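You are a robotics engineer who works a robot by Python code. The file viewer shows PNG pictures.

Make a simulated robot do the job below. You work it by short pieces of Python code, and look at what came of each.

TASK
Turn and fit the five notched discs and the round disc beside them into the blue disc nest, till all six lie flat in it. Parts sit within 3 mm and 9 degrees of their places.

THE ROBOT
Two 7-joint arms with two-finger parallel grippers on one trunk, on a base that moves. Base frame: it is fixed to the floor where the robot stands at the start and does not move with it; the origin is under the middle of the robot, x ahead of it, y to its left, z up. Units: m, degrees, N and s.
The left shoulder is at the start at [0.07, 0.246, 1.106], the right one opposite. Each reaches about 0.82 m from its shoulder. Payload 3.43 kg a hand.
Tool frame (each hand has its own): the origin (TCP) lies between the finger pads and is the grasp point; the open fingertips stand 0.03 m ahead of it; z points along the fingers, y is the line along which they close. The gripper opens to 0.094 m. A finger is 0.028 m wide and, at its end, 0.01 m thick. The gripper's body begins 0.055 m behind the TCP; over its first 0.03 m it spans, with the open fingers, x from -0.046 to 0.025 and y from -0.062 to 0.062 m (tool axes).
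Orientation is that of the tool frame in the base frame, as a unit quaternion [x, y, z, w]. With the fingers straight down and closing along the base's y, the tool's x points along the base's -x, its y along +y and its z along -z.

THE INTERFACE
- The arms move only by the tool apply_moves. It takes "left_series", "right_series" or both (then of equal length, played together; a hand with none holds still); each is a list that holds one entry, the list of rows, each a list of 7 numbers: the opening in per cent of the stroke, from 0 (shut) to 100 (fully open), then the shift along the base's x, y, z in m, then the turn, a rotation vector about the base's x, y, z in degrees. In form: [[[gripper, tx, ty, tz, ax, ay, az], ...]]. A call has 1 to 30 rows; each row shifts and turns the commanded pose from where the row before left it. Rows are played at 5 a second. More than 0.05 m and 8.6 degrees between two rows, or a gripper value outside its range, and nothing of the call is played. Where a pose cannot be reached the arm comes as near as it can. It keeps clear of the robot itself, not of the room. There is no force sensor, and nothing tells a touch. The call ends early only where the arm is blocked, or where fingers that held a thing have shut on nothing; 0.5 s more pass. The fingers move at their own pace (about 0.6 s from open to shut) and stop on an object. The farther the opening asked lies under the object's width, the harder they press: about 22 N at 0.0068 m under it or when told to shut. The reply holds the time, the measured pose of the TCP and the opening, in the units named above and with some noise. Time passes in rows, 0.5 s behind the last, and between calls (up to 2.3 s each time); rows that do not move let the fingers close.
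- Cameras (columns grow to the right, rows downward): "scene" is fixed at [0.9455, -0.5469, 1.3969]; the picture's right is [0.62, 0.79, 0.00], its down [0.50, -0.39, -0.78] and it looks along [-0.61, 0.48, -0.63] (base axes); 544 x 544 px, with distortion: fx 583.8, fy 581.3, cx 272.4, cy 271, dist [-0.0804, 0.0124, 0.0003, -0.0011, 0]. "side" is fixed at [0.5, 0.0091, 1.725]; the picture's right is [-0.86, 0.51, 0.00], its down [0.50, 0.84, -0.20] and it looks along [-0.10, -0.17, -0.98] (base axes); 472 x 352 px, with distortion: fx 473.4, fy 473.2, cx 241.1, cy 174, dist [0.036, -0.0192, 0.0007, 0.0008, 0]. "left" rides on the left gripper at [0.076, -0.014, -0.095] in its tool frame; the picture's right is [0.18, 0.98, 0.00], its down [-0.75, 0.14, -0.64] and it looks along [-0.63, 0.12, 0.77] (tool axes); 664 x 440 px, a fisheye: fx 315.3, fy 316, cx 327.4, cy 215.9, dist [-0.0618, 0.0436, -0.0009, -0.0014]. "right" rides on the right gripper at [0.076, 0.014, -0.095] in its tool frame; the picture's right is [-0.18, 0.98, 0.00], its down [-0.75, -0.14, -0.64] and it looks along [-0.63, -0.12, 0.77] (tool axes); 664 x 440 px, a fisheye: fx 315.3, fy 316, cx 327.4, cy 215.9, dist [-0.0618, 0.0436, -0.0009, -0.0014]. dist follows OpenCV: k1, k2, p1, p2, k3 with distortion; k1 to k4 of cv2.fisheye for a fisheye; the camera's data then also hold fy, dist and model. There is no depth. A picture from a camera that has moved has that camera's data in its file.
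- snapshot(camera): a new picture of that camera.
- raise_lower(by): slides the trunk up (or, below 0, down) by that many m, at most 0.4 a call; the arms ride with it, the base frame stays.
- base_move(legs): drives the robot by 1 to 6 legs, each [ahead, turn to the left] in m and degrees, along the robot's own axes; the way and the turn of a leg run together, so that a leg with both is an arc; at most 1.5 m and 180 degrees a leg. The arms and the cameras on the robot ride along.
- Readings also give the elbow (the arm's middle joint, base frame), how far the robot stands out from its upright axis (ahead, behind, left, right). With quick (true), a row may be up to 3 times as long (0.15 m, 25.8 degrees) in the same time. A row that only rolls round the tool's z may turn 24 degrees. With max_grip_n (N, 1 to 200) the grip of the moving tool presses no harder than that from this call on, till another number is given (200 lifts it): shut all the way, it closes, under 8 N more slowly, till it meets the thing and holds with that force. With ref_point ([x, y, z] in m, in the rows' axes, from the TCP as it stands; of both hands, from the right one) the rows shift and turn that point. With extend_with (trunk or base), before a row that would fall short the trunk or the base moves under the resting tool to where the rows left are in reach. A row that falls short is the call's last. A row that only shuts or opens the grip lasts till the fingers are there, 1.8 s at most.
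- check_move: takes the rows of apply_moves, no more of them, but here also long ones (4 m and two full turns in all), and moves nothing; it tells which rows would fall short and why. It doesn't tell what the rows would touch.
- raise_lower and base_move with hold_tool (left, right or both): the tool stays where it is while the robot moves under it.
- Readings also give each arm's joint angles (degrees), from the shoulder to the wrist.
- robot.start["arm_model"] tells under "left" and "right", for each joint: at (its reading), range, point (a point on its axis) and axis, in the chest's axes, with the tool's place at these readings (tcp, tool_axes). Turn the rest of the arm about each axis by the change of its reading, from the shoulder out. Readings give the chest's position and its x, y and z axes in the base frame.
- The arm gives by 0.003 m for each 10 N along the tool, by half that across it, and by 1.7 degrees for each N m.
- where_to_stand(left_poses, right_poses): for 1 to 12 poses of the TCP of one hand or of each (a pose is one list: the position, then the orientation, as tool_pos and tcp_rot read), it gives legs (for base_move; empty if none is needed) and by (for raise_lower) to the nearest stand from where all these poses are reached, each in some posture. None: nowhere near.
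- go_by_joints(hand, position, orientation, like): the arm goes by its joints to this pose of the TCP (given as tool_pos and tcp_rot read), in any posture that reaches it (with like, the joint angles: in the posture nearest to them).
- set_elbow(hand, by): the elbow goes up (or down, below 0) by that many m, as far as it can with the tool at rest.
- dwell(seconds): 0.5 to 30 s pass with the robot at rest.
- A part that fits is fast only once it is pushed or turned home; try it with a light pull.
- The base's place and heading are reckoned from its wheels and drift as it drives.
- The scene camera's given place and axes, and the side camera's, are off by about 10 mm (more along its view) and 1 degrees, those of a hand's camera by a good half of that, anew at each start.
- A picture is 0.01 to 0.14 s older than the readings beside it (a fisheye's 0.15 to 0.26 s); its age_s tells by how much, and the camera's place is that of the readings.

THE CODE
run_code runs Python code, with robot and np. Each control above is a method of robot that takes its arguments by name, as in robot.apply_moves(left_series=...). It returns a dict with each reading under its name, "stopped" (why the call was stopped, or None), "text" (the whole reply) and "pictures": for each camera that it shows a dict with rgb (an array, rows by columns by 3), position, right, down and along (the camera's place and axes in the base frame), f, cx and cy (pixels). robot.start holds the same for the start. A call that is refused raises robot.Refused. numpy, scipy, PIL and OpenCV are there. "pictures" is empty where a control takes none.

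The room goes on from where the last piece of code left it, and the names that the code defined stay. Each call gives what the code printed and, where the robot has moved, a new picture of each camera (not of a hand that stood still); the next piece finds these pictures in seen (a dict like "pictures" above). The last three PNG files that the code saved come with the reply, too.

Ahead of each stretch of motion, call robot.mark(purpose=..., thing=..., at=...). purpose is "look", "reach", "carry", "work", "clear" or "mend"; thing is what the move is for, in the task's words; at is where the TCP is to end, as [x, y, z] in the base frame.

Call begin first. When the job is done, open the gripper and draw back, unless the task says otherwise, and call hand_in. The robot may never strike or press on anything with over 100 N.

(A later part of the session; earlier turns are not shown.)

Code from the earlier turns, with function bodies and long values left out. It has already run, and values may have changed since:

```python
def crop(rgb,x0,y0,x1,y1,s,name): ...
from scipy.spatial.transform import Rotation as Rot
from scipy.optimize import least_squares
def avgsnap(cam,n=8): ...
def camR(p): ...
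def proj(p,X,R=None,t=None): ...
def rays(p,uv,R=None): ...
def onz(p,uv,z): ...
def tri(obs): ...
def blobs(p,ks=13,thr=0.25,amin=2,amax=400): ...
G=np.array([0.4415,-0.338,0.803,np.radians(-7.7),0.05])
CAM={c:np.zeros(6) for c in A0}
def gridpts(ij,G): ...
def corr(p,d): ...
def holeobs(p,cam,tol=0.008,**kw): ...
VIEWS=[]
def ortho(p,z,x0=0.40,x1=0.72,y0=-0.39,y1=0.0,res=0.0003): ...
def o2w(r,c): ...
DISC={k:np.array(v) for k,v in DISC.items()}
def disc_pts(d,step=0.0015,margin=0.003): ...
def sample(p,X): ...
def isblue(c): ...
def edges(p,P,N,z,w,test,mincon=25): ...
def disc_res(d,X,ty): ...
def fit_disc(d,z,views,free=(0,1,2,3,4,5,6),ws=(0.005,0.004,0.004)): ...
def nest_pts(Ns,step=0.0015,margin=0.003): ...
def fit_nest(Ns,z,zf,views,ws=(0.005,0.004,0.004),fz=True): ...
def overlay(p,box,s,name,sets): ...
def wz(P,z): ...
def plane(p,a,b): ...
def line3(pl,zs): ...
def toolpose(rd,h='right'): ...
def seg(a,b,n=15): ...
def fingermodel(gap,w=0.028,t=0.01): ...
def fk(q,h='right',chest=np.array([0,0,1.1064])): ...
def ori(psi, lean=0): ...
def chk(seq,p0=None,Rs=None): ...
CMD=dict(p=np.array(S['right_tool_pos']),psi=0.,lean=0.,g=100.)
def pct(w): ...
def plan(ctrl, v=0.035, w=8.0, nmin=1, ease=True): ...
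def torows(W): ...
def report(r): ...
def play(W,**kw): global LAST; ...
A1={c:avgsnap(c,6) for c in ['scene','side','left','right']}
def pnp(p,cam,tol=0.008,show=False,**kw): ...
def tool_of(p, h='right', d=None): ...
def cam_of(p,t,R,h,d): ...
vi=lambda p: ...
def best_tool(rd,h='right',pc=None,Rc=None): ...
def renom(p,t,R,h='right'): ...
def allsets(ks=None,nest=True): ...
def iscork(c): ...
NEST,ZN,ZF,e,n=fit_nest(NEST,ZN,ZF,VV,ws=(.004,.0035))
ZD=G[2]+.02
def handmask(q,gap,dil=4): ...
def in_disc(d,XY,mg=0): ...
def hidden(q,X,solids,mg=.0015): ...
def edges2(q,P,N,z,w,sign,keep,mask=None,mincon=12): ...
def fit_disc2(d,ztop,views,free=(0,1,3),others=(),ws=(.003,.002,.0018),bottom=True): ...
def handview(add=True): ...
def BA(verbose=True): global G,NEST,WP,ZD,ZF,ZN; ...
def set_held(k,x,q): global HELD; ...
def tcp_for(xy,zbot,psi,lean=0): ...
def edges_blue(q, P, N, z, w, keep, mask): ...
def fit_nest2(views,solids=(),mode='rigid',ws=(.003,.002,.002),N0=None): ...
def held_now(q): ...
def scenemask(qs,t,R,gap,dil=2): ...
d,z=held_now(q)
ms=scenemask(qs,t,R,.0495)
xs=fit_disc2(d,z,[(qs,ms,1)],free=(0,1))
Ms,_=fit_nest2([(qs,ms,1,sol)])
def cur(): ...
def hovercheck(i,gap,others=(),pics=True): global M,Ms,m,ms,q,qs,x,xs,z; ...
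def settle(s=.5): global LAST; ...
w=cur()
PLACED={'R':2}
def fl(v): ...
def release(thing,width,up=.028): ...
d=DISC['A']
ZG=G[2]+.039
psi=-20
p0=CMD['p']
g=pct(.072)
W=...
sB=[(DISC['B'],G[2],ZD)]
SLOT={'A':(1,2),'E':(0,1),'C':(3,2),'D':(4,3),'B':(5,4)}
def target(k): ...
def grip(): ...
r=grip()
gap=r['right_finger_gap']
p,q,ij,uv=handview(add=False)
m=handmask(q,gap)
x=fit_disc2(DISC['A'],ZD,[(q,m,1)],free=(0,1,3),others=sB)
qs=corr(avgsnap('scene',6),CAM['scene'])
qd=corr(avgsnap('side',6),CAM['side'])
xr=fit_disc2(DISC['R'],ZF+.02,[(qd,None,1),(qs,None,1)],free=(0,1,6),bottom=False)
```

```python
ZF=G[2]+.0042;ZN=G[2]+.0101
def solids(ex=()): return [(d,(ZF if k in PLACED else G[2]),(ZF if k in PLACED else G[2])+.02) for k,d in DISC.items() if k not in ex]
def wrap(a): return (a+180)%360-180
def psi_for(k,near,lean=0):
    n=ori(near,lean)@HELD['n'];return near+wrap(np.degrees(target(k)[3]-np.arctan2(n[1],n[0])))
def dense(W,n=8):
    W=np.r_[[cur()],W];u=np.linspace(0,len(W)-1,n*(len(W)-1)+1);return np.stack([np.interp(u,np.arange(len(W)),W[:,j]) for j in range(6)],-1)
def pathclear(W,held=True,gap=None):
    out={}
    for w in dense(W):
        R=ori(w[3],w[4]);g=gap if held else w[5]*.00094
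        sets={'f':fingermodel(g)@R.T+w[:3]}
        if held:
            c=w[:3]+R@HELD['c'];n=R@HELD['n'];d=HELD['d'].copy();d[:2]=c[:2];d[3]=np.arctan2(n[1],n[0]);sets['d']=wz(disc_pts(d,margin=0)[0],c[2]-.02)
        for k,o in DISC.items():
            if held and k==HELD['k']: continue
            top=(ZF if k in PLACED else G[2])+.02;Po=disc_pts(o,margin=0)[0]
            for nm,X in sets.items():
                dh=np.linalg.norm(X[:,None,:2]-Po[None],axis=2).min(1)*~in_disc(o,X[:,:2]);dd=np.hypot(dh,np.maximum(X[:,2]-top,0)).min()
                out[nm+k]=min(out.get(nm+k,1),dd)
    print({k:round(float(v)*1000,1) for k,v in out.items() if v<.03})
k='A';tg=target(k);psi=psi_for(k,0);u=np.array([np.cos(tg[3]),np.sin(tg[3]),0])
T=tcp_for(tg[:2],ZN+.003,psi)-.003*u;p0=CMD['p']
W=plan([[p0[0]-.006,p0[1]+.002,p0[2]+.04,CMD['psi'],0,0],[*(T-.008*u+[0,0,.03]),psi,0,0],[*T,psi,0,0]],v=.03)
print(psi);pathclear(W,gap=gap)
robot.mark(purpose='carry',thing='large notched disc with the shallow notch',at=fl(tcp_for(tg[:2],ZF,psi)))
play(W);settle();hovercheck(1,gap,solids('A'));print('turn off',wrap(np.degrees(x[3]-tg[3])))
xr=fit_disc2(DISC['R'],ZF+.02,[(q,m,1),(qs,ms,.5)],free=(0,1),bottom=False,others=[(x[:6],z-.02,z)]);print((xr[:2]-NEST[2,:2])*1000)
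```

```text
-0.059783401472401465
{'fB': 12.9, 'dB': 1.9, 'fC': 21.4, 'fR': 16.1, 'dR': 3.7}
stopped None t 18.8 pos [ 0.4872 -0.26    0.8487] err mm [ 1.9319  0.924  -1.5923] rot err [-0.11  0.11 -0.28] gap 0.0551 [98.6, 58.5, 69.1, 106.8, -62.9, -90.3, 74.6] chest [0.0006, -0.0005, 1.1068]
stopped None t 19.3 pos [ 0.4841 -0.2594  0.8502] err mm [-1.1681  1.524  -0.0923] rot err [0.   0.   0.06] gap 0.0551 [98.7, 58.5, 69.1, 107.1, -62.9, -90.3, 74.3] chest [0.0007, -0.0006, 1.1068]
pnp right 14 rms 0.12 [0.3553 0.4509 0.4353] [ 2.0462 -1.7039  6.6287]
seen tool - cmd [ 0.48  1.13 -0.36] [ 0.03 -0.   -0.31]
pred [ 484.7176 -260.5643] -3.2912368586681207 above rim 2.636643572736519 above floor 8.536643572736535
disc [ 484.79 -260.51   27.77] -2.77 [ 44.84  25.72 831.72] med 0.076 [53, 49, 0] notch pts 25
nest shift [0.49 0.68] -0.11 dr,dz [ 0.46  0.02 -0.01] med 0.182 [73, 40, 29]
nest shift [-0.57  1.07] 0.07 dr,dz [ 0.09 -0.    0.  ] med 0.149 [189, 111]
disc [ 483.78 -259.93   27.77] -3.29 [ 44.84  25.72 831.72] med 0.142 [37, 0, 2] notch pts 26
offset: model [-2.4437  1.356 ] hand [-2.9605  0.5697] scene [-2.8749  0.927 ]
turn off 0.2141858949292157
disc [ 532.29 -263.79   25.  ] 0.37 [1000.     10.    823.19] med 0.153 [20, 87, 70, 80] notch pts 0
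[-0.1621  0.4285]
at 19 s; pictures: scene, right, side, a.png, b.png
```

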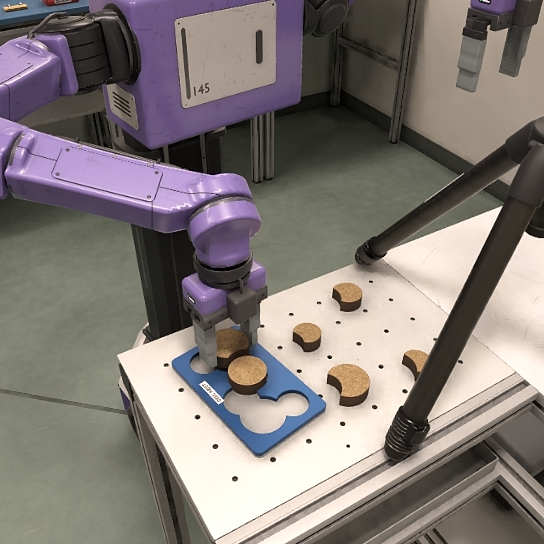

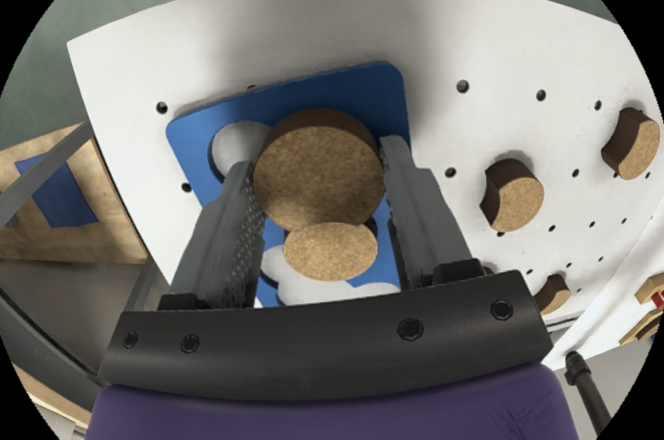

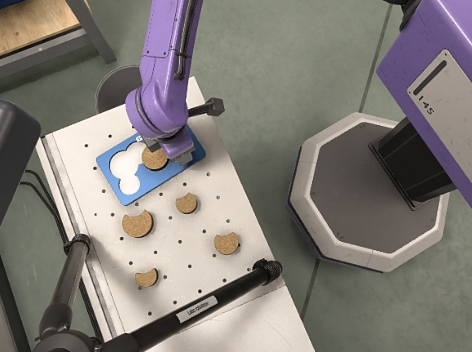

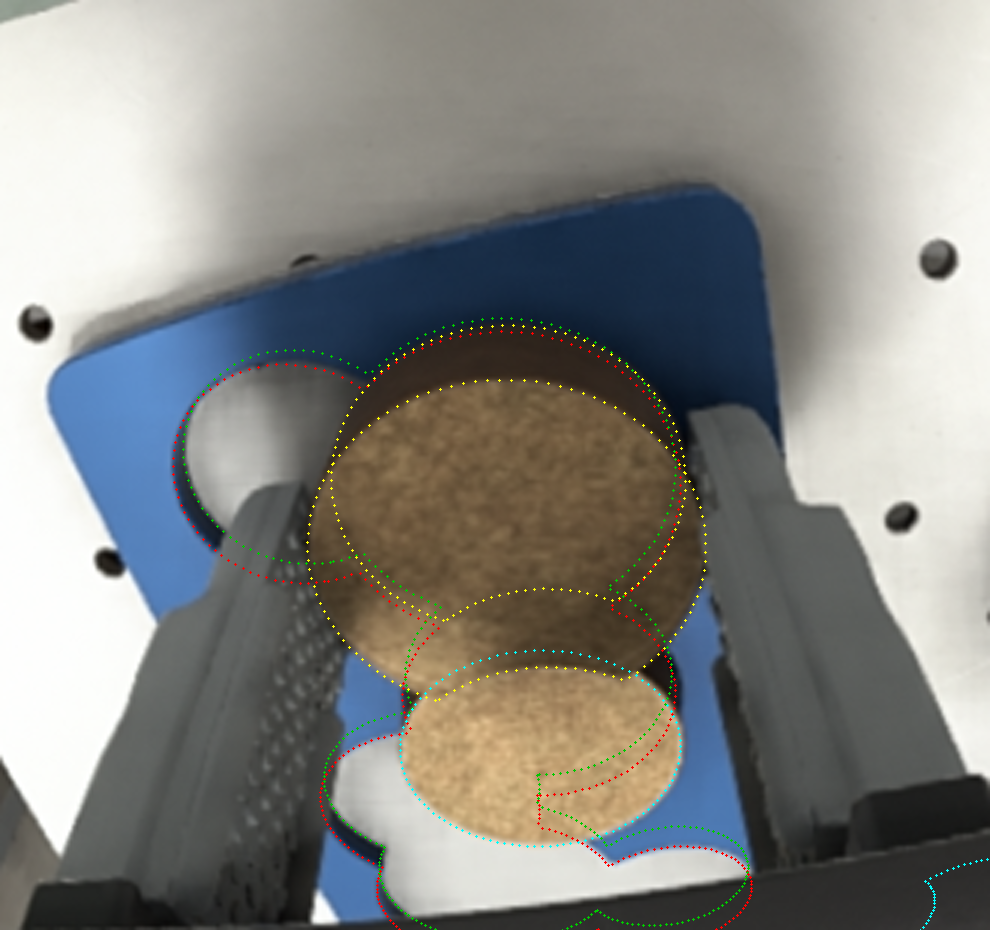

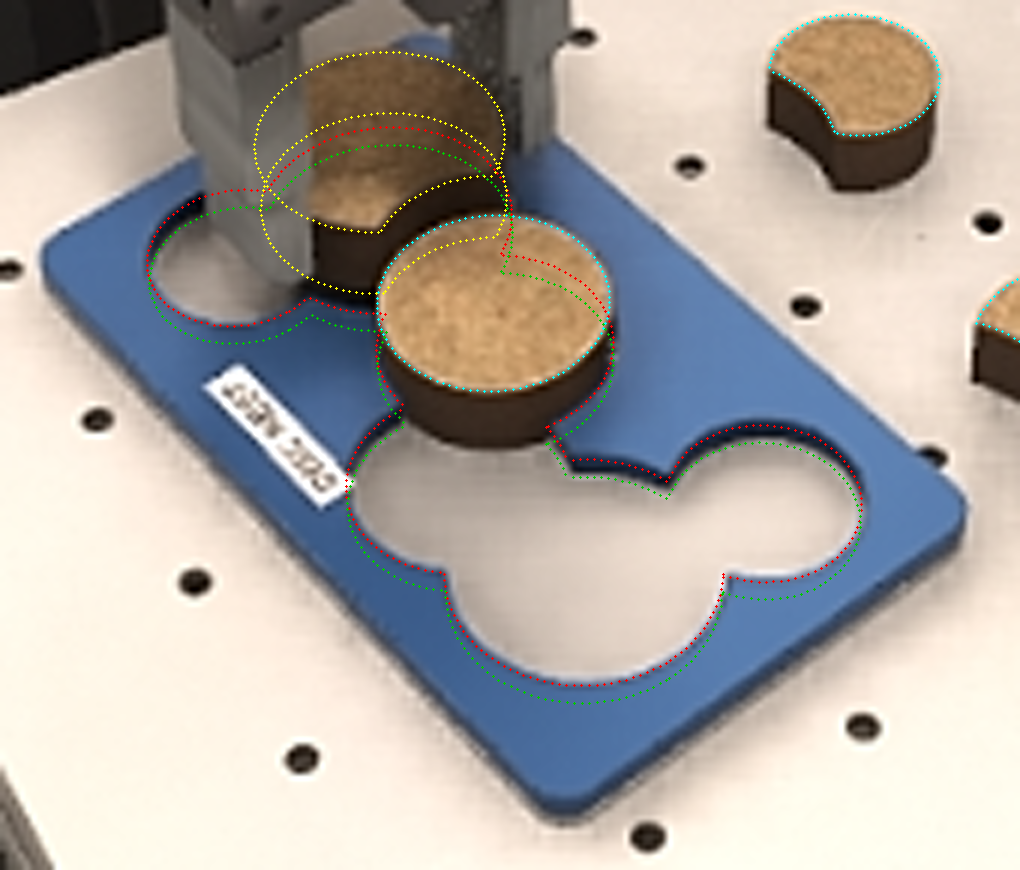

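```python
RECT=np.array([0.540,-0.272,np.radians(2.0),0.0955,0.0578]) # cx,cy,ang,half x,half y
def rect_pts(Rc,step=.0015):
    ex=np.array([np.cos(Rc[2]),np.sin(Rc[2])]);ey=np.array([-ex[1],ex[0]]);P=[];N=[];ids=[]
    for i,(n,t,h,l) in enumerate([(ex,ey,Rc[3],Rc[4]),(-ex,ey,Rc[3],Rc[4]),(ey,ex,Rc[4],Rc[3]),(-ey,ex,Rc[4],Rc[3])]):
        s=np.arange(-l+.011,l-.011,step);P.append(Rc[:2]+n*h+s[:,None]*t);N.append(np.tile(n,(len(s),1)));ids+=[i]*len(s)
    return np.concatenate(P),np.concatenate(N),np.array(ids)
def rect_res(Rc,X,ids):
    ex=np.array([np.cos(Rc[2]),np.sin(Rc[2])]);ey=np.array([-ex[1],ex[0]])
    return ((X[:,:2]-Rc[:2])*np.array([ex,-ex,ey,-ey])[ids]).sum(1)-Rc[[3,3,4,4]][ids]
def fit_nest3(views,mode='rigid',ws=(.003,.002,.002)):
    c0=NEST[:,:2].mean(0)
    def model(v):
        M=NEST.copy();Rc=RECT.copy();a=v[2];Rm=np.array([[np.cos(a),-np.sin(a)],[np.sin(a),np.cos(a)]])
        M[:,:2]=(M[:,:2]-c0)@Rm.T+c0+v[:2];Rc[:2]=Rm@(Rc[:2]-c0)+c0+v[:2];Rc[2]+=a
        if mode=='free': M+=v[3:21].reshape(6,3);Rc+=v[21:26]
        return M,Rc
    x=np.zeros(28 if mode=='free' else 3)
    for w in ws:
        M,Rc=model(x);P,N,ids=nest_pts(M,.001,.002);P2,N2,id2=rect_pts(Rc);E=[]
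        for q,mask,wt,sol in views:
            near=q['model']=='fisheye' and q['position'][2]<1.05;ww=w if near else max(w,.0035)
            for PP,NN,ii,o in[(P,N,ids,0),(P2,N2,id2,1)]:
                vis=((q['position'][:2]-PP)*NN).sum(1)/(q['position'][2]-ZN);ok=~hidden(q,wz(PP,ZN),sol,.003)
                ok&=~hidden(q,wz(PP+NN*.002,ZN),sol,.001)
                col,_=sample(q,wz(PP-NN*ww,ZN));ok&=col[:,2]>1.3*col[:,0]
                E.append((q,edges2(q,PP,NN,ZN,ww,1,(vis<-.03)&ok,mask,25),1,wt,o,ii))
                if not o: E.append((q,edges2(q,PP,NN,ZF,ww,1,(vis>.25)&ok&~hidden(q,wz(PP,ZF),sol,.003),mask,25),0,wt,o,ii))
                if near: E.append((q,edges2(q,PP,NN,ZN,ww,-1,(vis>.3)&ok,mask),1,wt,o,ii))
        def res(v):
            M,Rc=model(v);r=[];dz=v[26:28] if mode=='free' else (0,0)
            for p,e,top,wt,o,ii in E:
                if len(e)==0: continue
                X=onz(p,e[:,1:3],ZN+dz[0] if top else ZF+dz[1]);j=ii[e[:,0].astype(int)]
                r.append(wt*(rect_res(Rc,X,j) if o else np.linalg.norm(X[:,:2]-M[j,:2],axis=1)-M[j,2]))
            r.append(v*.02)
            return np.concatenate(r)*1000
        s=least_squares(res,x,loss='soft_l1',f_scale=.15,x_scale=.001);x=s.x
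    n=sum(len(e[1]) for e in E)
    print('nest shift',(x[:2]*1000).round(2),np.degrees(x[2]).round(2),'med',np.sqrt(np.median(s.fun[:n]**2)).round(3),[len(e[1]) for e in E])
    return (*model(x),x)
Vold=[(VIEWS[0]['q'],None,.7,[]),(VIEWS[1]['q'],None,.5,[]),(VIEWS[2]['q'],None,.5,[])]
qq=VIEWS[vi(A1['right'])]['q'];Vold.append((qq,handmask(qq,.072),1,[]))
for v in VIEWS[8:11]:
    print(v['q']['position']);Vold.append((v['q'],handmask(v['q'],.0495),.7,[(DISC['R'],ZF,ZF+.031)]))
M_,R_,xx=fit_nest3(Vold,'free',ws=(.005,.003,.002,.002));print((M_-NEST)*1000,R_*1000,xx[26:]*1000)
NEST,RECT=M_,R_;ZN+=xx[26];ZFV=ZF+xx[27]
NEST0=NEST.copy();RECT0=RECT.copy()
sol=[(x[:6],z-.02,z)]+solids('A')
qd=corr(avgsnap('side',6),CAM['side'])
for vs in [[(q,m,1,sol)],[(qs,ms,1,sol)],[(qd,None,1,sol)]]:
    M,Rc,_=fit_nest3(vs);print((x[:2]-M[1,:2])*1000,(xs[:2]-M[1,:2])*1000)
```

```text
[ 0.4597 -0.273   0.9412]
[ 0.4611 -0.2725  0.9378]
[ 0.4608 -0.2735  0.9311]
nest shift [-0.08 -0.02] 0.05 med 0.103 [256, 228, 172, 225, 147, 237, 179, 186, 158, 161, 184, 169, 112, 83, 37, 129, 134, 161, 0, 35, 134, 138, 162, 0, 28, 129, 150, 134, 0]
[[ 0.1687  0.077   0.2311]
 [-0.0081 -0.1158  0.1167]
 [ 0.0527 -0.0258  0.121 ]
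 [-0.1049  0.0239  0.1078]
 [-0.0057  0.067   0.0812]
 [-0.0063 -0.0469  0.1291]] [ 539.2318 -272.1192   36.6639   95.0282   56.9009] [0.4447 0.3241]
nest shift [-0.08  0.52] -0.11 med 0.175 [61, 39, 29, 37, 0]
[-2.3775  0.8514] [-3.391   1.4281]
nest shift [-0.34  0.95] 0.13 med 0.145 [182, 109, 95]
[-2.0639  0.6531] [-3.0774  1.2298]
nest shift [-0.13  0.81] 0.19 med 0.24 [90, 87, 164]
[-2.2628  0.8403] [-3.2763  1.417 ]
at 19 s; pictures: none, as the robot has not moved
```

```python
ZN=G[2]+.0103;ZF=G[2]+.0043
def upd_nest(M,Rc):
    global NEST,RECT
    for k,i in PLACED.items(): DISC[k][:2]+=M[i,:2]-NEST[i,:2]
    NEST,RECT=M,Rc
def hovercheck(k,gap,pics=True,add=True):
    global q,qs,x,z,M,Ms,xs,m,ms,OFF
    i=SLOT[k][0];others=solids(k)
    p,q,ij,uv=handview(add);m=handmask(q,gap)
    d,z=held_now(q);print('pred',d[:2]*1000,np.degrees(d[3]).round(2),'above rim',((z-.02-ZN)*1000).round(2),'above floor',((z-.02-ZF)*1000).round(2))
    x=fit_disc2(d,z,[(q,m,1)],free=(0,1,3),others=others)
    sol=[(x[:6],z-.02,z)]+list(others)
    qs=corr(avgsnap('scene',6),CAM['scene']);t,R=tool_of(q,'right',CAM['right']);ms=scenemask(qs,t,R,gap)
    M,_,_=fit_nest3([(q,m,1,sol)]);Ms,_,_=fit_nest3([(qs,ms,1,sol)])
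    Mj,Rj,_=fit_nest3([(q,m,1,sol),(qs,ms,.7,sol)]);upd_nest(Mj,Rj)
    try: xs=fit_disc2(x[:6],z,[(qs,ms,1)],free=(0,1),others=others)
    except Exception as e: xs=x*np.nan
    xj=fit_disc2(x[:6],z,[(q,m,1),(qs,ms,.7)],free=(0,1,3,6),others=others)
    OFF=xj[:2]-Mj[i,:2]
    print('OFFSET hand',((x[:2]-M[i,:2])*1000).round(2),'scene',((xs[:2]-Ms[i,:2])*1000).round(2),'joint',(OFF*1000).round(2),'turn',wrap(np.degrees(xj[3]-target(k)[3])).round(2),'bottom over table',((xj[6]-.02-G[2])*1000).round(2))
    if pics:
        st=allsets('')+[(wz(rect_pts(RECT)[0],ZN),(255,0,0))]+[(wz(disc_pts(x[:6],margin=0)[0],zz),(255,255,0)) for zz in(z,z-.02)]+[(wz(disc_pts(o[0],margin=0)[0],o[2]),(0,255,255)) for o in others]
        overlay(q,(150,0,480,310),3,'a.png',st);overlay(qs,(165,320,335,465),6,'b.png',st)
M,Rc,_=fit_nest3([(q,m,1,sol),(qs,ms,.7,sol)]);upd_nest(M,Rc)
def nudge(dx,dy,dz,dpsi=0,fr=(.25,.65,.9,1)):
    w=cur();d=np.array([dx/1000,dy/1000,dz/1000,dpsi,0,0]);d[:3]+=(ori(w[3],w[4])-ori(w[3]+dpsi,w[4]))@HELD['c']
    play(np.array([w+d*f for f in fr]));settle()
nudge(2.6,-.9,-1.2);hovercheck('A',gap,pics=False,add=False)
```

```text
nest shift [-0.28  0.9 ] 0.15 med 0.157 [63, 40, 28, 37, 0, 182, 110, 96]
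stopped None t 20.6 pos [ 0.4877 -0.2623  0.8483] err mm [-0.1681 -0.476  -0.7923] rot err [0.   0.   0.06] gap 0.0551 [98.5, 58.4, 69.1, 106.3, -62.8, -90.2, 73.6] chest [0.0007, -0.0006, 1.1068]
stopped None t 21.1 pos [ 0.4877 -0.2624  0.8481] err mm [-0.1681 -0.576  -0.9923] rot err [0.   0.   0.06] gap 0.0551 [98.5, 58.4, 69.1, 106.3, -62.9, -90.1, 73.6] chest [0.0007, -0.0006, 1.1068]
pnp right 14 rms 0.09 [0.3694 0.7862 0.0362] [ 1.0604 -1.6946  5.6099]
seen tool - cmd [0.03 0.19 0.25] [0.04 0.01 0.19]
pred [ 486.8626 -262.4058] -2.79 above rim 1.85 above floor 7.85
disc [ 486.92 -262.37   27.77] -2.29 [ 44.84  25.72 831.13] med 0.099 [52, 48, 16] notch pts 25
nest shift [ 0.42 -0.4 ] -0.21 med 0.223 [60, 41, 29, 42, 0]
nest shift [-0.15  0.16] -0.08 med 0.131 [182, 109, 95]
nest shift [-0.03 -0.  ] -0.01 med 0.153 [55, 42, 25, 44, 0, 182, 109, 95]
disc [ 486.9  -263.43   27.77] -2.29 [ 44.84  25.72 831.13] med 0.247 [39, 0, 10] notch pts 27
disc [ 486.92 -262.4    27.77] -2.92 [ 44.84  25.72 831.06] med 0.132 [53, 50, 16, 39, 0, 11] notch pts 51
OFFSET hand [-0.46 -0.95] scene [ 0.12 -2.45] joint [ 0.03 -1.19] turn -0.2 bottom over table 12.07
at 21 s; pictures: scene, side
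```

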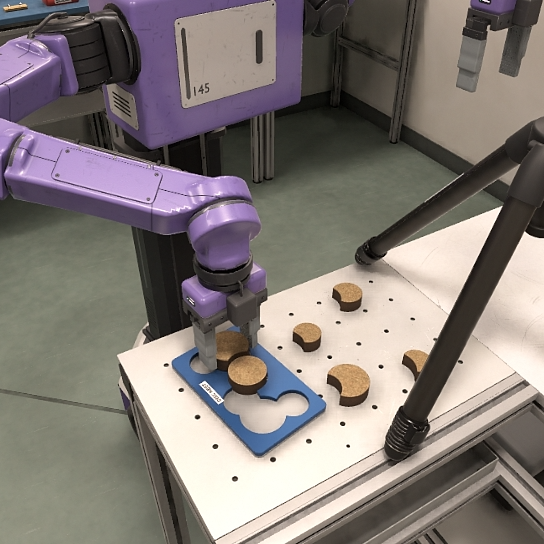

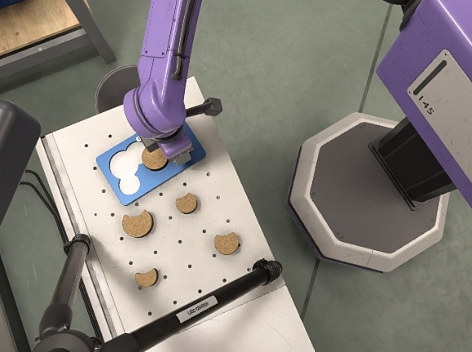

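```python
VIEWS[-1]['sig']=4
settle();hovercheck('A',gap,pics=False,add=False)
st=allsets('')+[(wz(rect_pts(RECT)[0],ZN),(255,0,0))]+[(wz(disc_pts(x[:6],margin=0)[0],zz),(255,255,0)) for zz in(z,z-.02)]+[(wz(disc_pts(o[0],margin=0)[0],o[2]),(0,255,255)) for o in solids('A')]
overlay(q,(150,50,430,310),5,'a.png',st);overlay(qs,(165,315,285,405),11,'b.png',st)
```

```text
stopped None t 21.6 pos [ 0.4877 -0.2624  0.8481] err mm [-0.1681 -0.576  -0.9923] rot err [0.   0.   0.06] gap 0.0551 [98.5, 58.4, 69.1, 106.3, -62.9, -90.1, 73.6] chest [0.0007, -0.0006, 1.1068]
pnp right 14 rms 0.09 [0.3575 0.7896 0.0302] [ 1.0612 -1.6707  5.5741]
seen tool - cmd [0.04 0.2  0.3 ] [ 0.04 -0.    0.2 ]
pred [ 486.8815 -262.4021] -2.79 above rim 1.9 above floor 7.9
disc [ 486.94 -262.38   27.77] -2.25 [ 44.84  25.72 831.19] med 0.098 [52, 48, 15] notch pts 25
nest shift [ 0.44 -0.39] -0.2 med 0.229 [59, 41, 29, 42, 0]
nest shift [-0.12  0.16] -0.07 med 0.137 [182, 109, 95]
nest shift [ 0.02 -0.01] 0.0 med 0.159 [57, 42, 27, 44, 0, 182, 109, 95]
disc [ 486.95 -263.39   27.77] -2.25 [ 44.84  25.72 831.19] med 0.236 [39, 0, 10] notch pts 27
disc [ 486.95 -262.4    27.77] -2.83 [ 44.84  25.72 831.12] med 0.124 [53, 47, 15, 38, 0, 11] notch pts 51
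OFFSET hand [-0.43 -0.97] scene [ 0.17 -2.4 ] joint [ 0.05 -1.18] turn -0.1 bottom over table 12.14
at 22 s; pictures: scene, side, a.png, b.png
```

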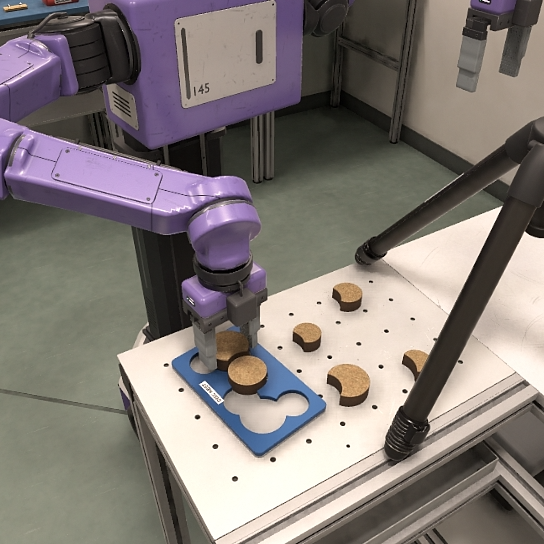

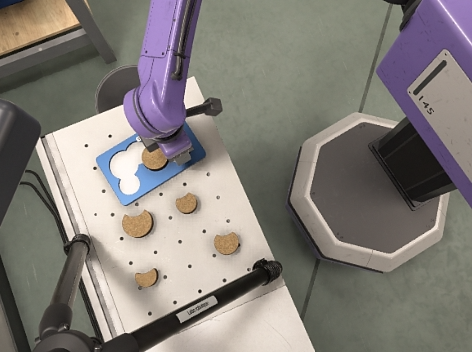

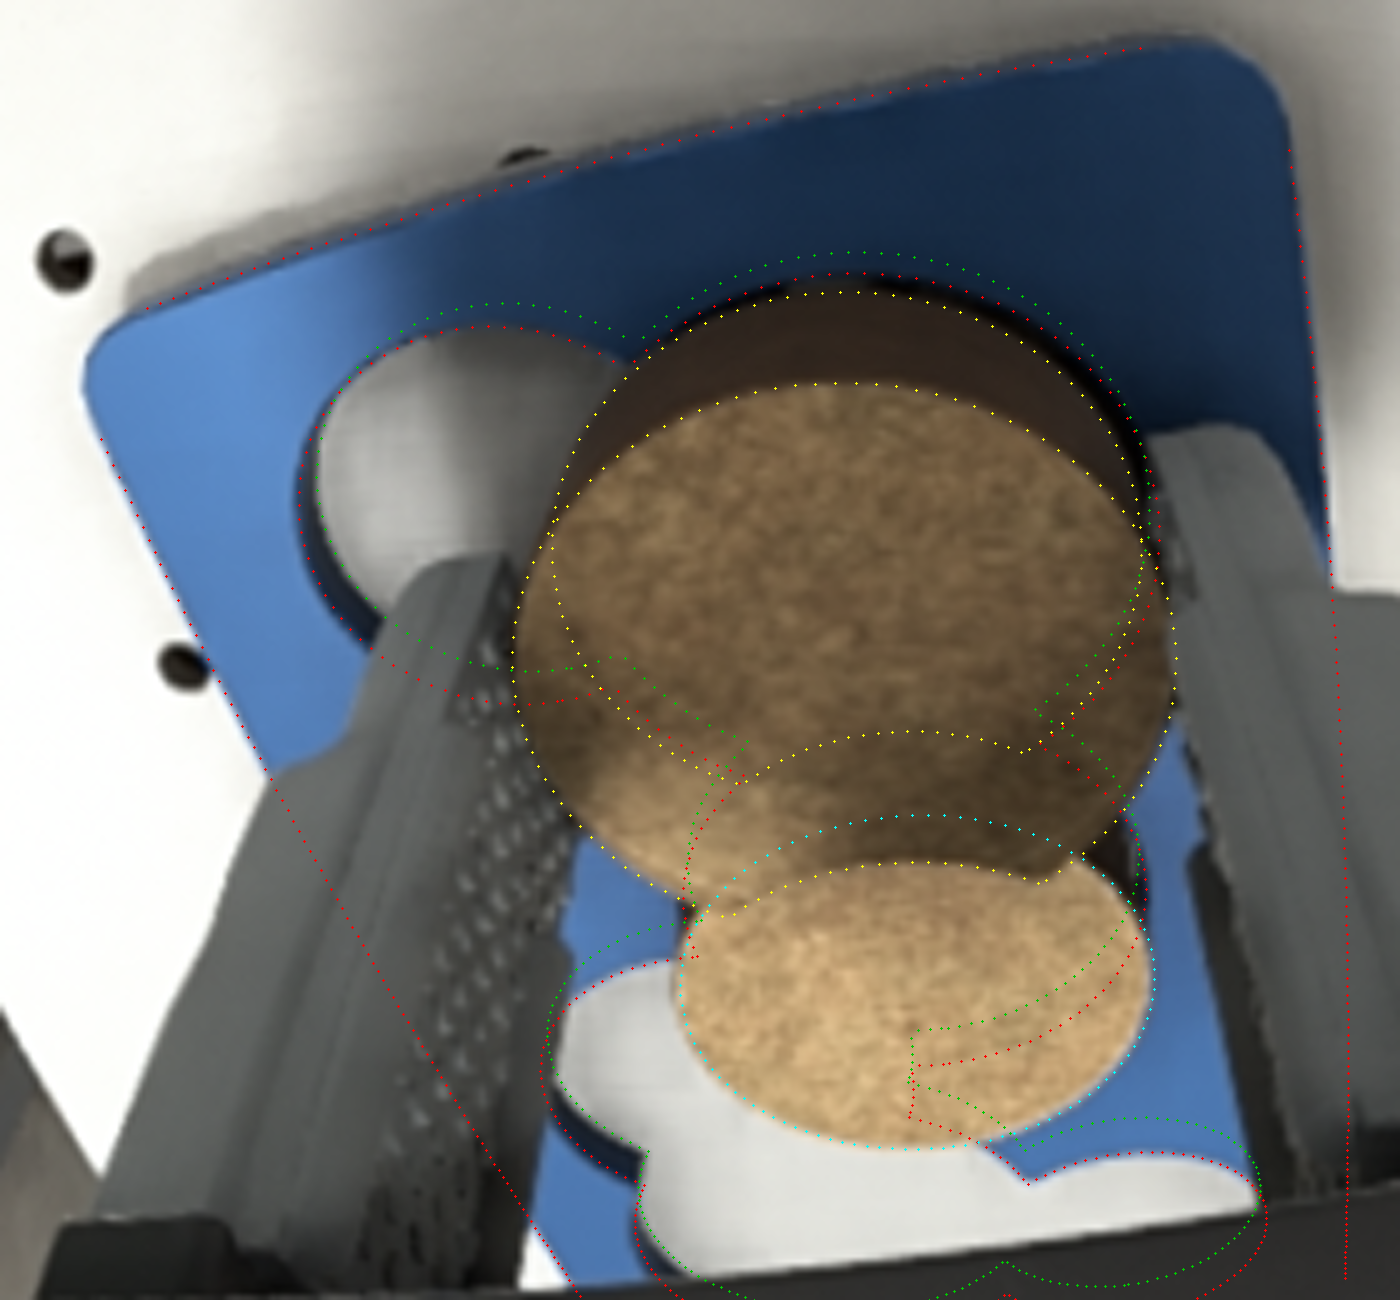

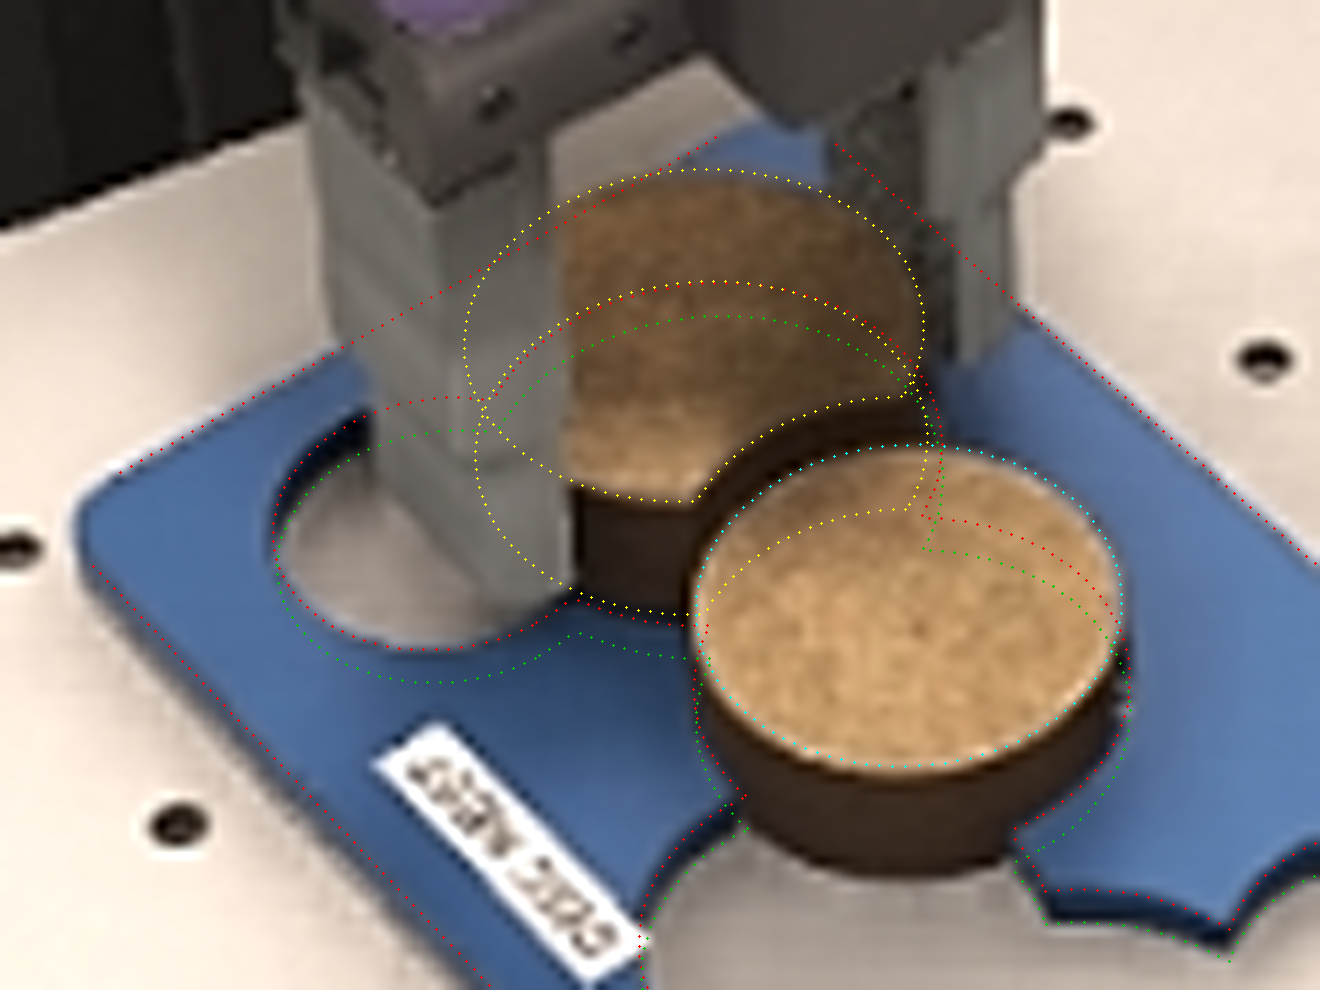

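```python
def insert(dx,dy,down,dpsi=0):
    w=cur();d=np.array([dx/1000,dy/1000,0,dpsi,0,0]);d[:3]+=(ori(w[3],w[4])-ori(w[3]+dpsi,w[4]))@HELD['c']
    play(np.array([w+d*f+[0,0,-down/1000*g,0,0,0] for f,g in[(.5,.01),(.95,.06),(1,.18),(1,.36),(1,.6),(1,.85),(1,1)]]));settle()
insert(.1,1.15,7.8);hovercheck('A',gap)
```

```text
stopped None t 23.3 pos [ 0.4871 -0.2614  0.842 ] err mm [-0.8681 -0.726   0.7077] rot err [0.   0.   0.06] gap 0.0551 [97.8, 57.9, 68.7, 105.9, -63.8, -89.0, 73.3] chest [0.0007, -0.0006, 1.1068]
stopped None t 23.8 pos [ 0.4871 -0.2614  0.8419] err mm [-0.8681 -0.726   0.6077] rot err [0.   0.   0.06] gap 0.0551 [97.8, 57.9, 68.7, 105.9, -63.8, -89.0, 73.3] chest [0.0007, -0.0006, 1.1068]
pnp right 14 rms 0.11 [0.3419 0.7729 0.0649] [ 1.0225 -1.4089  5.5671]
seen tool - cmd [0.17 0.08 0.83] [ 0.04 -0.    0.18]
pred [ 487.1097 -261.3682] -2.81 above rim -5.37 above floor 0.63
disc [ 487.2  -261.28   27.77] -2.81 [ 44.84  25.72 823.91] med 0.093 [52, 24, 13] notch pts 0
nest shift [ 0.33 -0.57] -0.39 med 0.133 [25, 32, 28, 41, 0]
nest shift [-0.13  0.17] -0.07 med 0.135 [173, 106, 93]
nest shift [-0.08  0.04] 0.05 med 0.124 [23, 32, 22, 42, 0, 174, 106, 93]
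disc [ 487.07 -261.44   27.77] -2.81 [ 44.84  25.72 823.91] med 0.142 [11, 0, 0] notch pts 0
disc [ 487.23 -261.28   27.77] -0.54 [ 44.84  25.72 823.83] med 0.094 [52, 24, 12, 11, 0, 0] notch pts 0
OFFSET hand [-0.11  0.13] scene [ 0.29 -0.46] joint [ 0.42 -0.06] turn 2.13 bottom over table 4.84
at 24 s; pictures: scene, right, side, a.png, b.png
```

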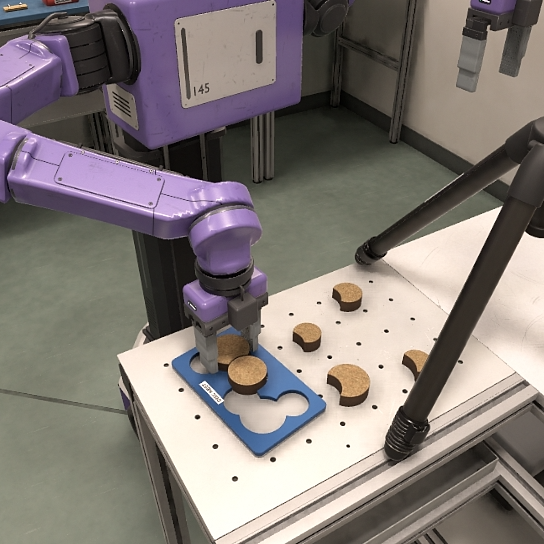

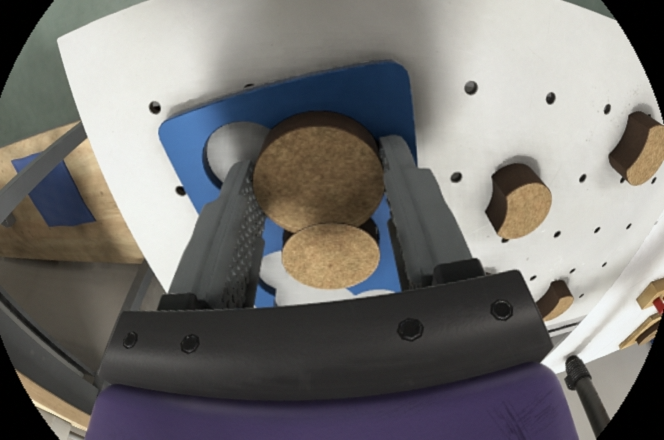

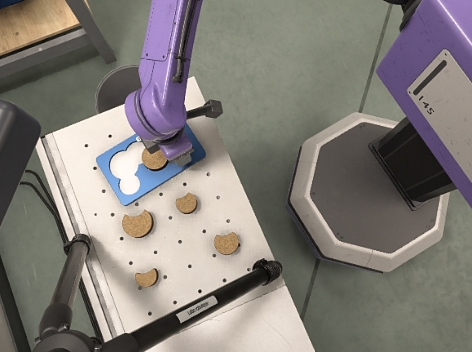

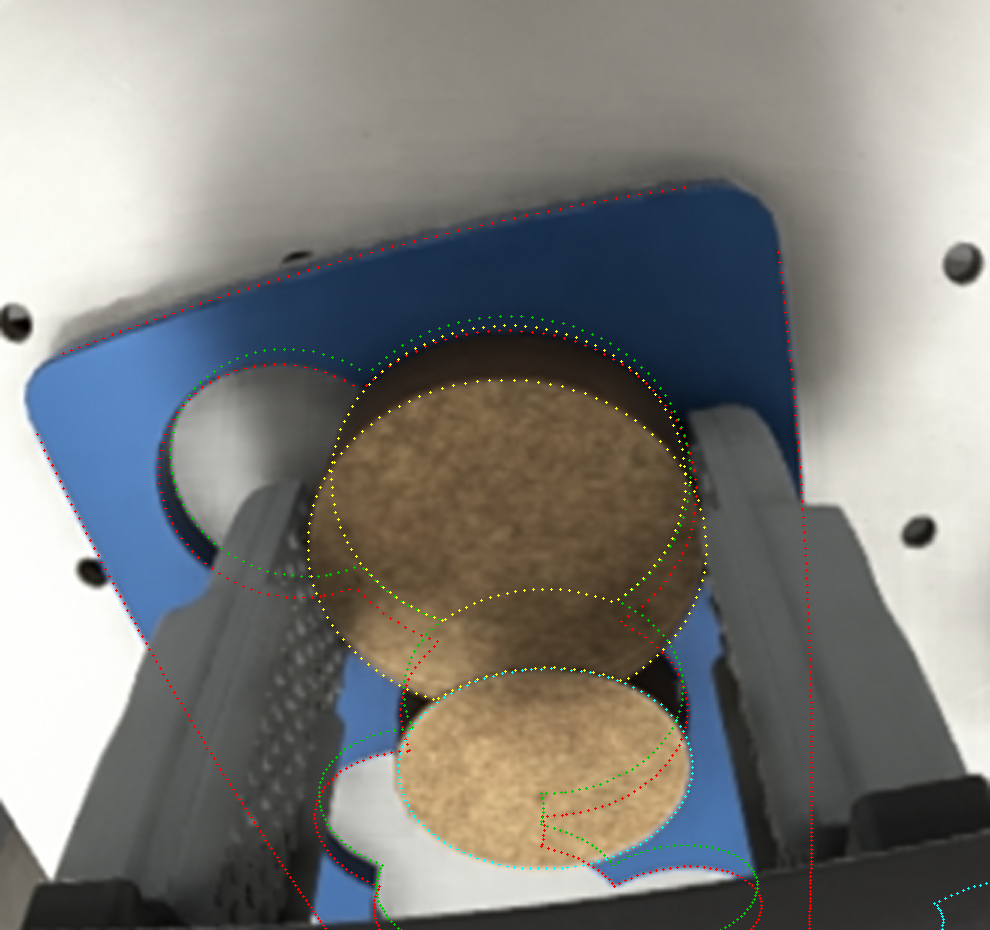

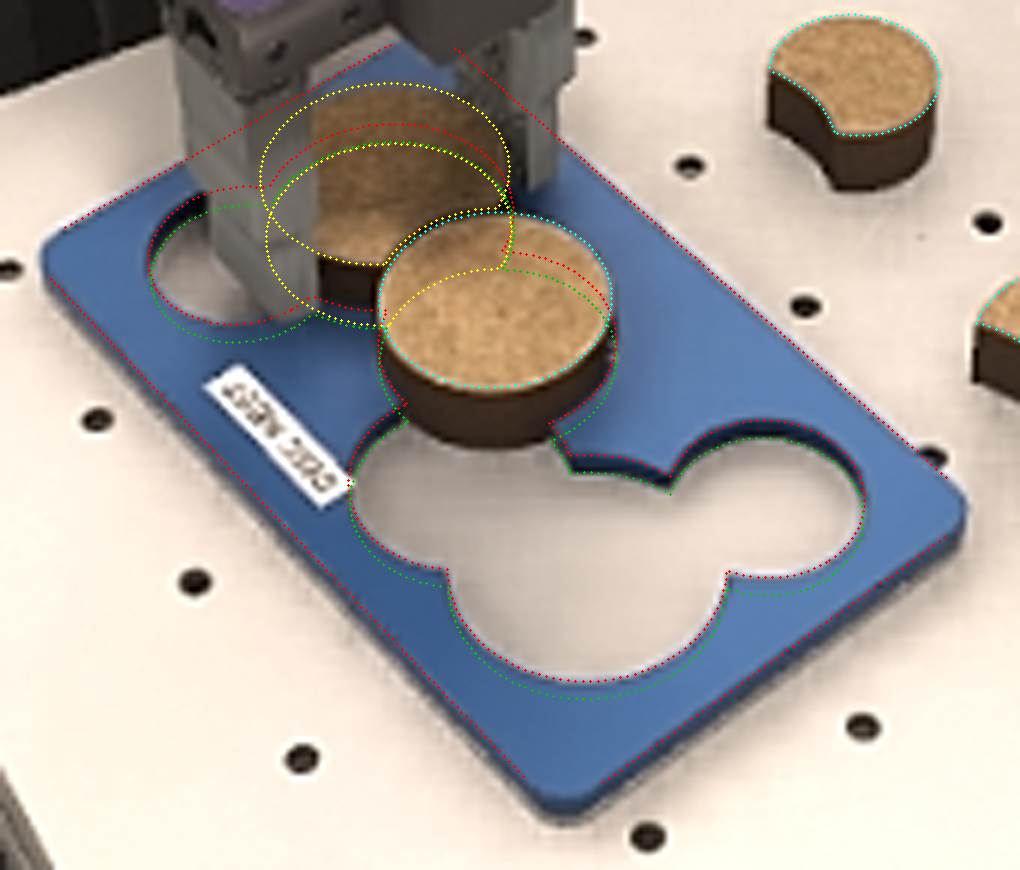

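```python
BA(False)
C0={c:VIEWS[i]['q'] for i,c in enumerate(['scene','side','left','right'])}
qd=corr(avgsnap('side',4),CAM['side']);ql=VIEWS[vi(A1['left'])]['q']
L1=line3([plane(C0['scene'],(415,412),(521,205)),plane(C0['side'],(77,247),(58,302)),plane(C0['left'],(163,170),(163,195))],[.82,1.15])[:,:3]
L2=line3([plane(C0['scene'],(380,246),(480,180)),plane(C0['left'],(342,15),(287,285)),plane(C0['right'],(555,170),(576,310))],[.82,1.15])[:,:3]
print(L1,L2)
def boxpts(xs,ys,zs,n=5): return np.array([[a,b,c] for a in np.linspace(*xs,n) for b in np.linspace(*ys,n) for c in np.linspace(*zs,n)])
def cyl(c,ax,r,h0,h1,n=4):
    ax=ax/np.linalg.norm(ax);u=np.cross(ax,[.3,.5,.2]);u/=np.linalg.norm(u);v=np.cross(ax,u);a=np.linspace(0,2*np.pi,48)
    return np.concatenate([c+ax*h+r*(np.cos(a)[:,None]*u+np.sin(a)[:,None]*v) for h in np.linspace(h0,h1,n)])
HAND=np.concatenate([boxpts((-.026,.026),(-.052,.052),(-.045,-.1)),boxpts((-.047,0),(-.02,.02),(-.055,-.1)),cyl(np.zeros(3),np.array([0,0,-1.]),.043,.1,.16),boxpts((.06,.105),(0,.035),(-.085,-.13))])
def ik(t,R,q0,chest=np.array([0,0,1.107])):
    def f(q):
        tt,RR,_=fk(q,'right',chest);return np.r_[(tt-t)*1000,Rot.from_matrix(RR@R.T).as_rotvec(degrees=True)*5,(q-q0)*.02]
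    return least_squares(f,np.array(q0,float)).x
def wristpts(qj,chest=np.array([0,0,1.107])):
    t,R,pts=fk(qj,'right',chest);q2=np.array(qj,float);q2[5]+=1;ax=Rot.from_matrix(fk(q2,'right',chest)[1]@R.T).as_rotvec()
    return cyl(pts[5],ax,.052,-.03,.03,3)
def legdist(X):
    out=[]
    for L in(L1,L2):
        u=L[1]-L[0];u/=np.linalg.norm(u);s=(X-L[0])@u;zz=L[0,2]+s*u[2]
        out.append((np.linalg.norm(X-L[0]-s[:,None]*u,axis=1)-np.where(zz<.875,.023,np.where(zz>1.07,.02,.0155))).min())
    return np.array(out)*1000
t,R=tool_of(q,'right',CAM['right'])
st=[(HAND@R.T+t,(255,255,0)),(wristpts(LAST['right_joint angles']),(255,0,0))]+[(cyl(L[0],L[1]-L[0],.0155,0,.36,10),(0,255,0)) for L in(L1,L2)]
overlay(corr(avgsnap('scene',2),CAM['scene']),(140,100,544,480),3,'a.png',st);overlay(qd,(0,60,300,352),4,'b.png',st)
d=DISC['C'];print('C',legdist(HAND@ori(70).T+[d[0],d[1],ZG]))
d=DISC['E'];print(d)
for psi in(73,65,58):
  for ln in(0,8,14,20):
    Rr=ori(psi,ln);tt=np.r_[d[:2],G[2]+.0145]-Rr@[0.004,0,.0245];qj=ik(tt,Rr,[90,21,75,73,-58,-91,10])
    print(psi,ln,legdist(HAND@Rr.T+tt).round(0),legdist(wristpts(qj)).round(0),qj.round(0), ik(np.r_[NEST[0,:2],G[2]+.02]-ori(psi-181.5,ln)@[0.004,0,.0245],ori(psi-181.5,ln),[98,60,69,106,-63,-89,170]).round(0))
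```

```text
G [ 440.5387 -333.8809  798.9453 -127.7978   50.0014] -7.322276251642843 right [0.349  0.6926 0.1141] [ 1.0388 -1.7406  5.9517]
[[ 0.7307 -0.1899  0.82  ]
 [ 0.7236 -0.0394  1.15  ]] [[0.4498 0.0348 0.82  ]
 [0.7032 0.0156 1.15  ]]
C [176.3292  17.2212]
[ 0.6542 -0.0741  0.0197 -1.8612  0.0337  0.0285]
73 0 [22. 52.] [ 2. 26.] [ 85.   0.  80.  32. -54. -97. -12.] [ 99.  65.  67. 108. -64. -90. 178.]
73 8 [22. 70.] [ 7. 49.] [ 85.   9.  82.  44. -56. -88. -13.] [101.  59.  65. 107. -63. -96. 185.]
73 14 [22. 83.] [16. 69.] [ 84.  15.  84.  50. -57. -83. -15.] [ 103.   54.   62.  105.  -61. -101.  189.]
73 20 [22. 93.] [26. 90.] [ 83.  19.  86.  55. -58. -77. -19.] [ 104.   49.   59.  103.  -59. -105.  193.]
65 0 [21. 52.] [ 2. 26.] [ 86.  -0.  79.  31. -54. -97.  -4.] [100.  65.  67. 108. -64. -89. 186.]
65 8 [24. 68.] [11. 47.] [ 86.  10.  81.  46. -56. -87.  -5.] [102.  58.  64. 106. -62. -96. 192.]
65 14 [25. 78.] [22. 66.] [ 85.  16.  82.  53. -59. -80.  -6.] [ 104.   53.   61.  103.  -59. -101.  196.]
65 20 [25. 87.] [34. 86.] [ 84.  21.  84.  59. -61. -74.  -9.] [ 105.   48.   57.  100.  -55. -105.  199.]
58 0 [21. 53.] [ 1. 27.] [ 86.  -0.  79.  31. -53. -96.   2.] [100.  65.  66. 108. -64. -89. 193.]
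58 8 [27. 66.] [15. 45.] [ 87.  10.  79.  47. -57. -86.   3.] [103.  58.  63. 105. -60. -96. 198.]
58 14 [26. 75.] [28. 63.] [ 86.  16.  81.  55. -60. -78.   2.] [ 104.   53.   60.  102.  -56. -101.  201.]
58 20 [26. 82.] [42. 82.] [ 85.  21.  82.  62. -63. -71.  -0.] [ 106.   47.   56.   99.  -52. -105.  204.]
at 24 s; pictures: a.png, b.png
```

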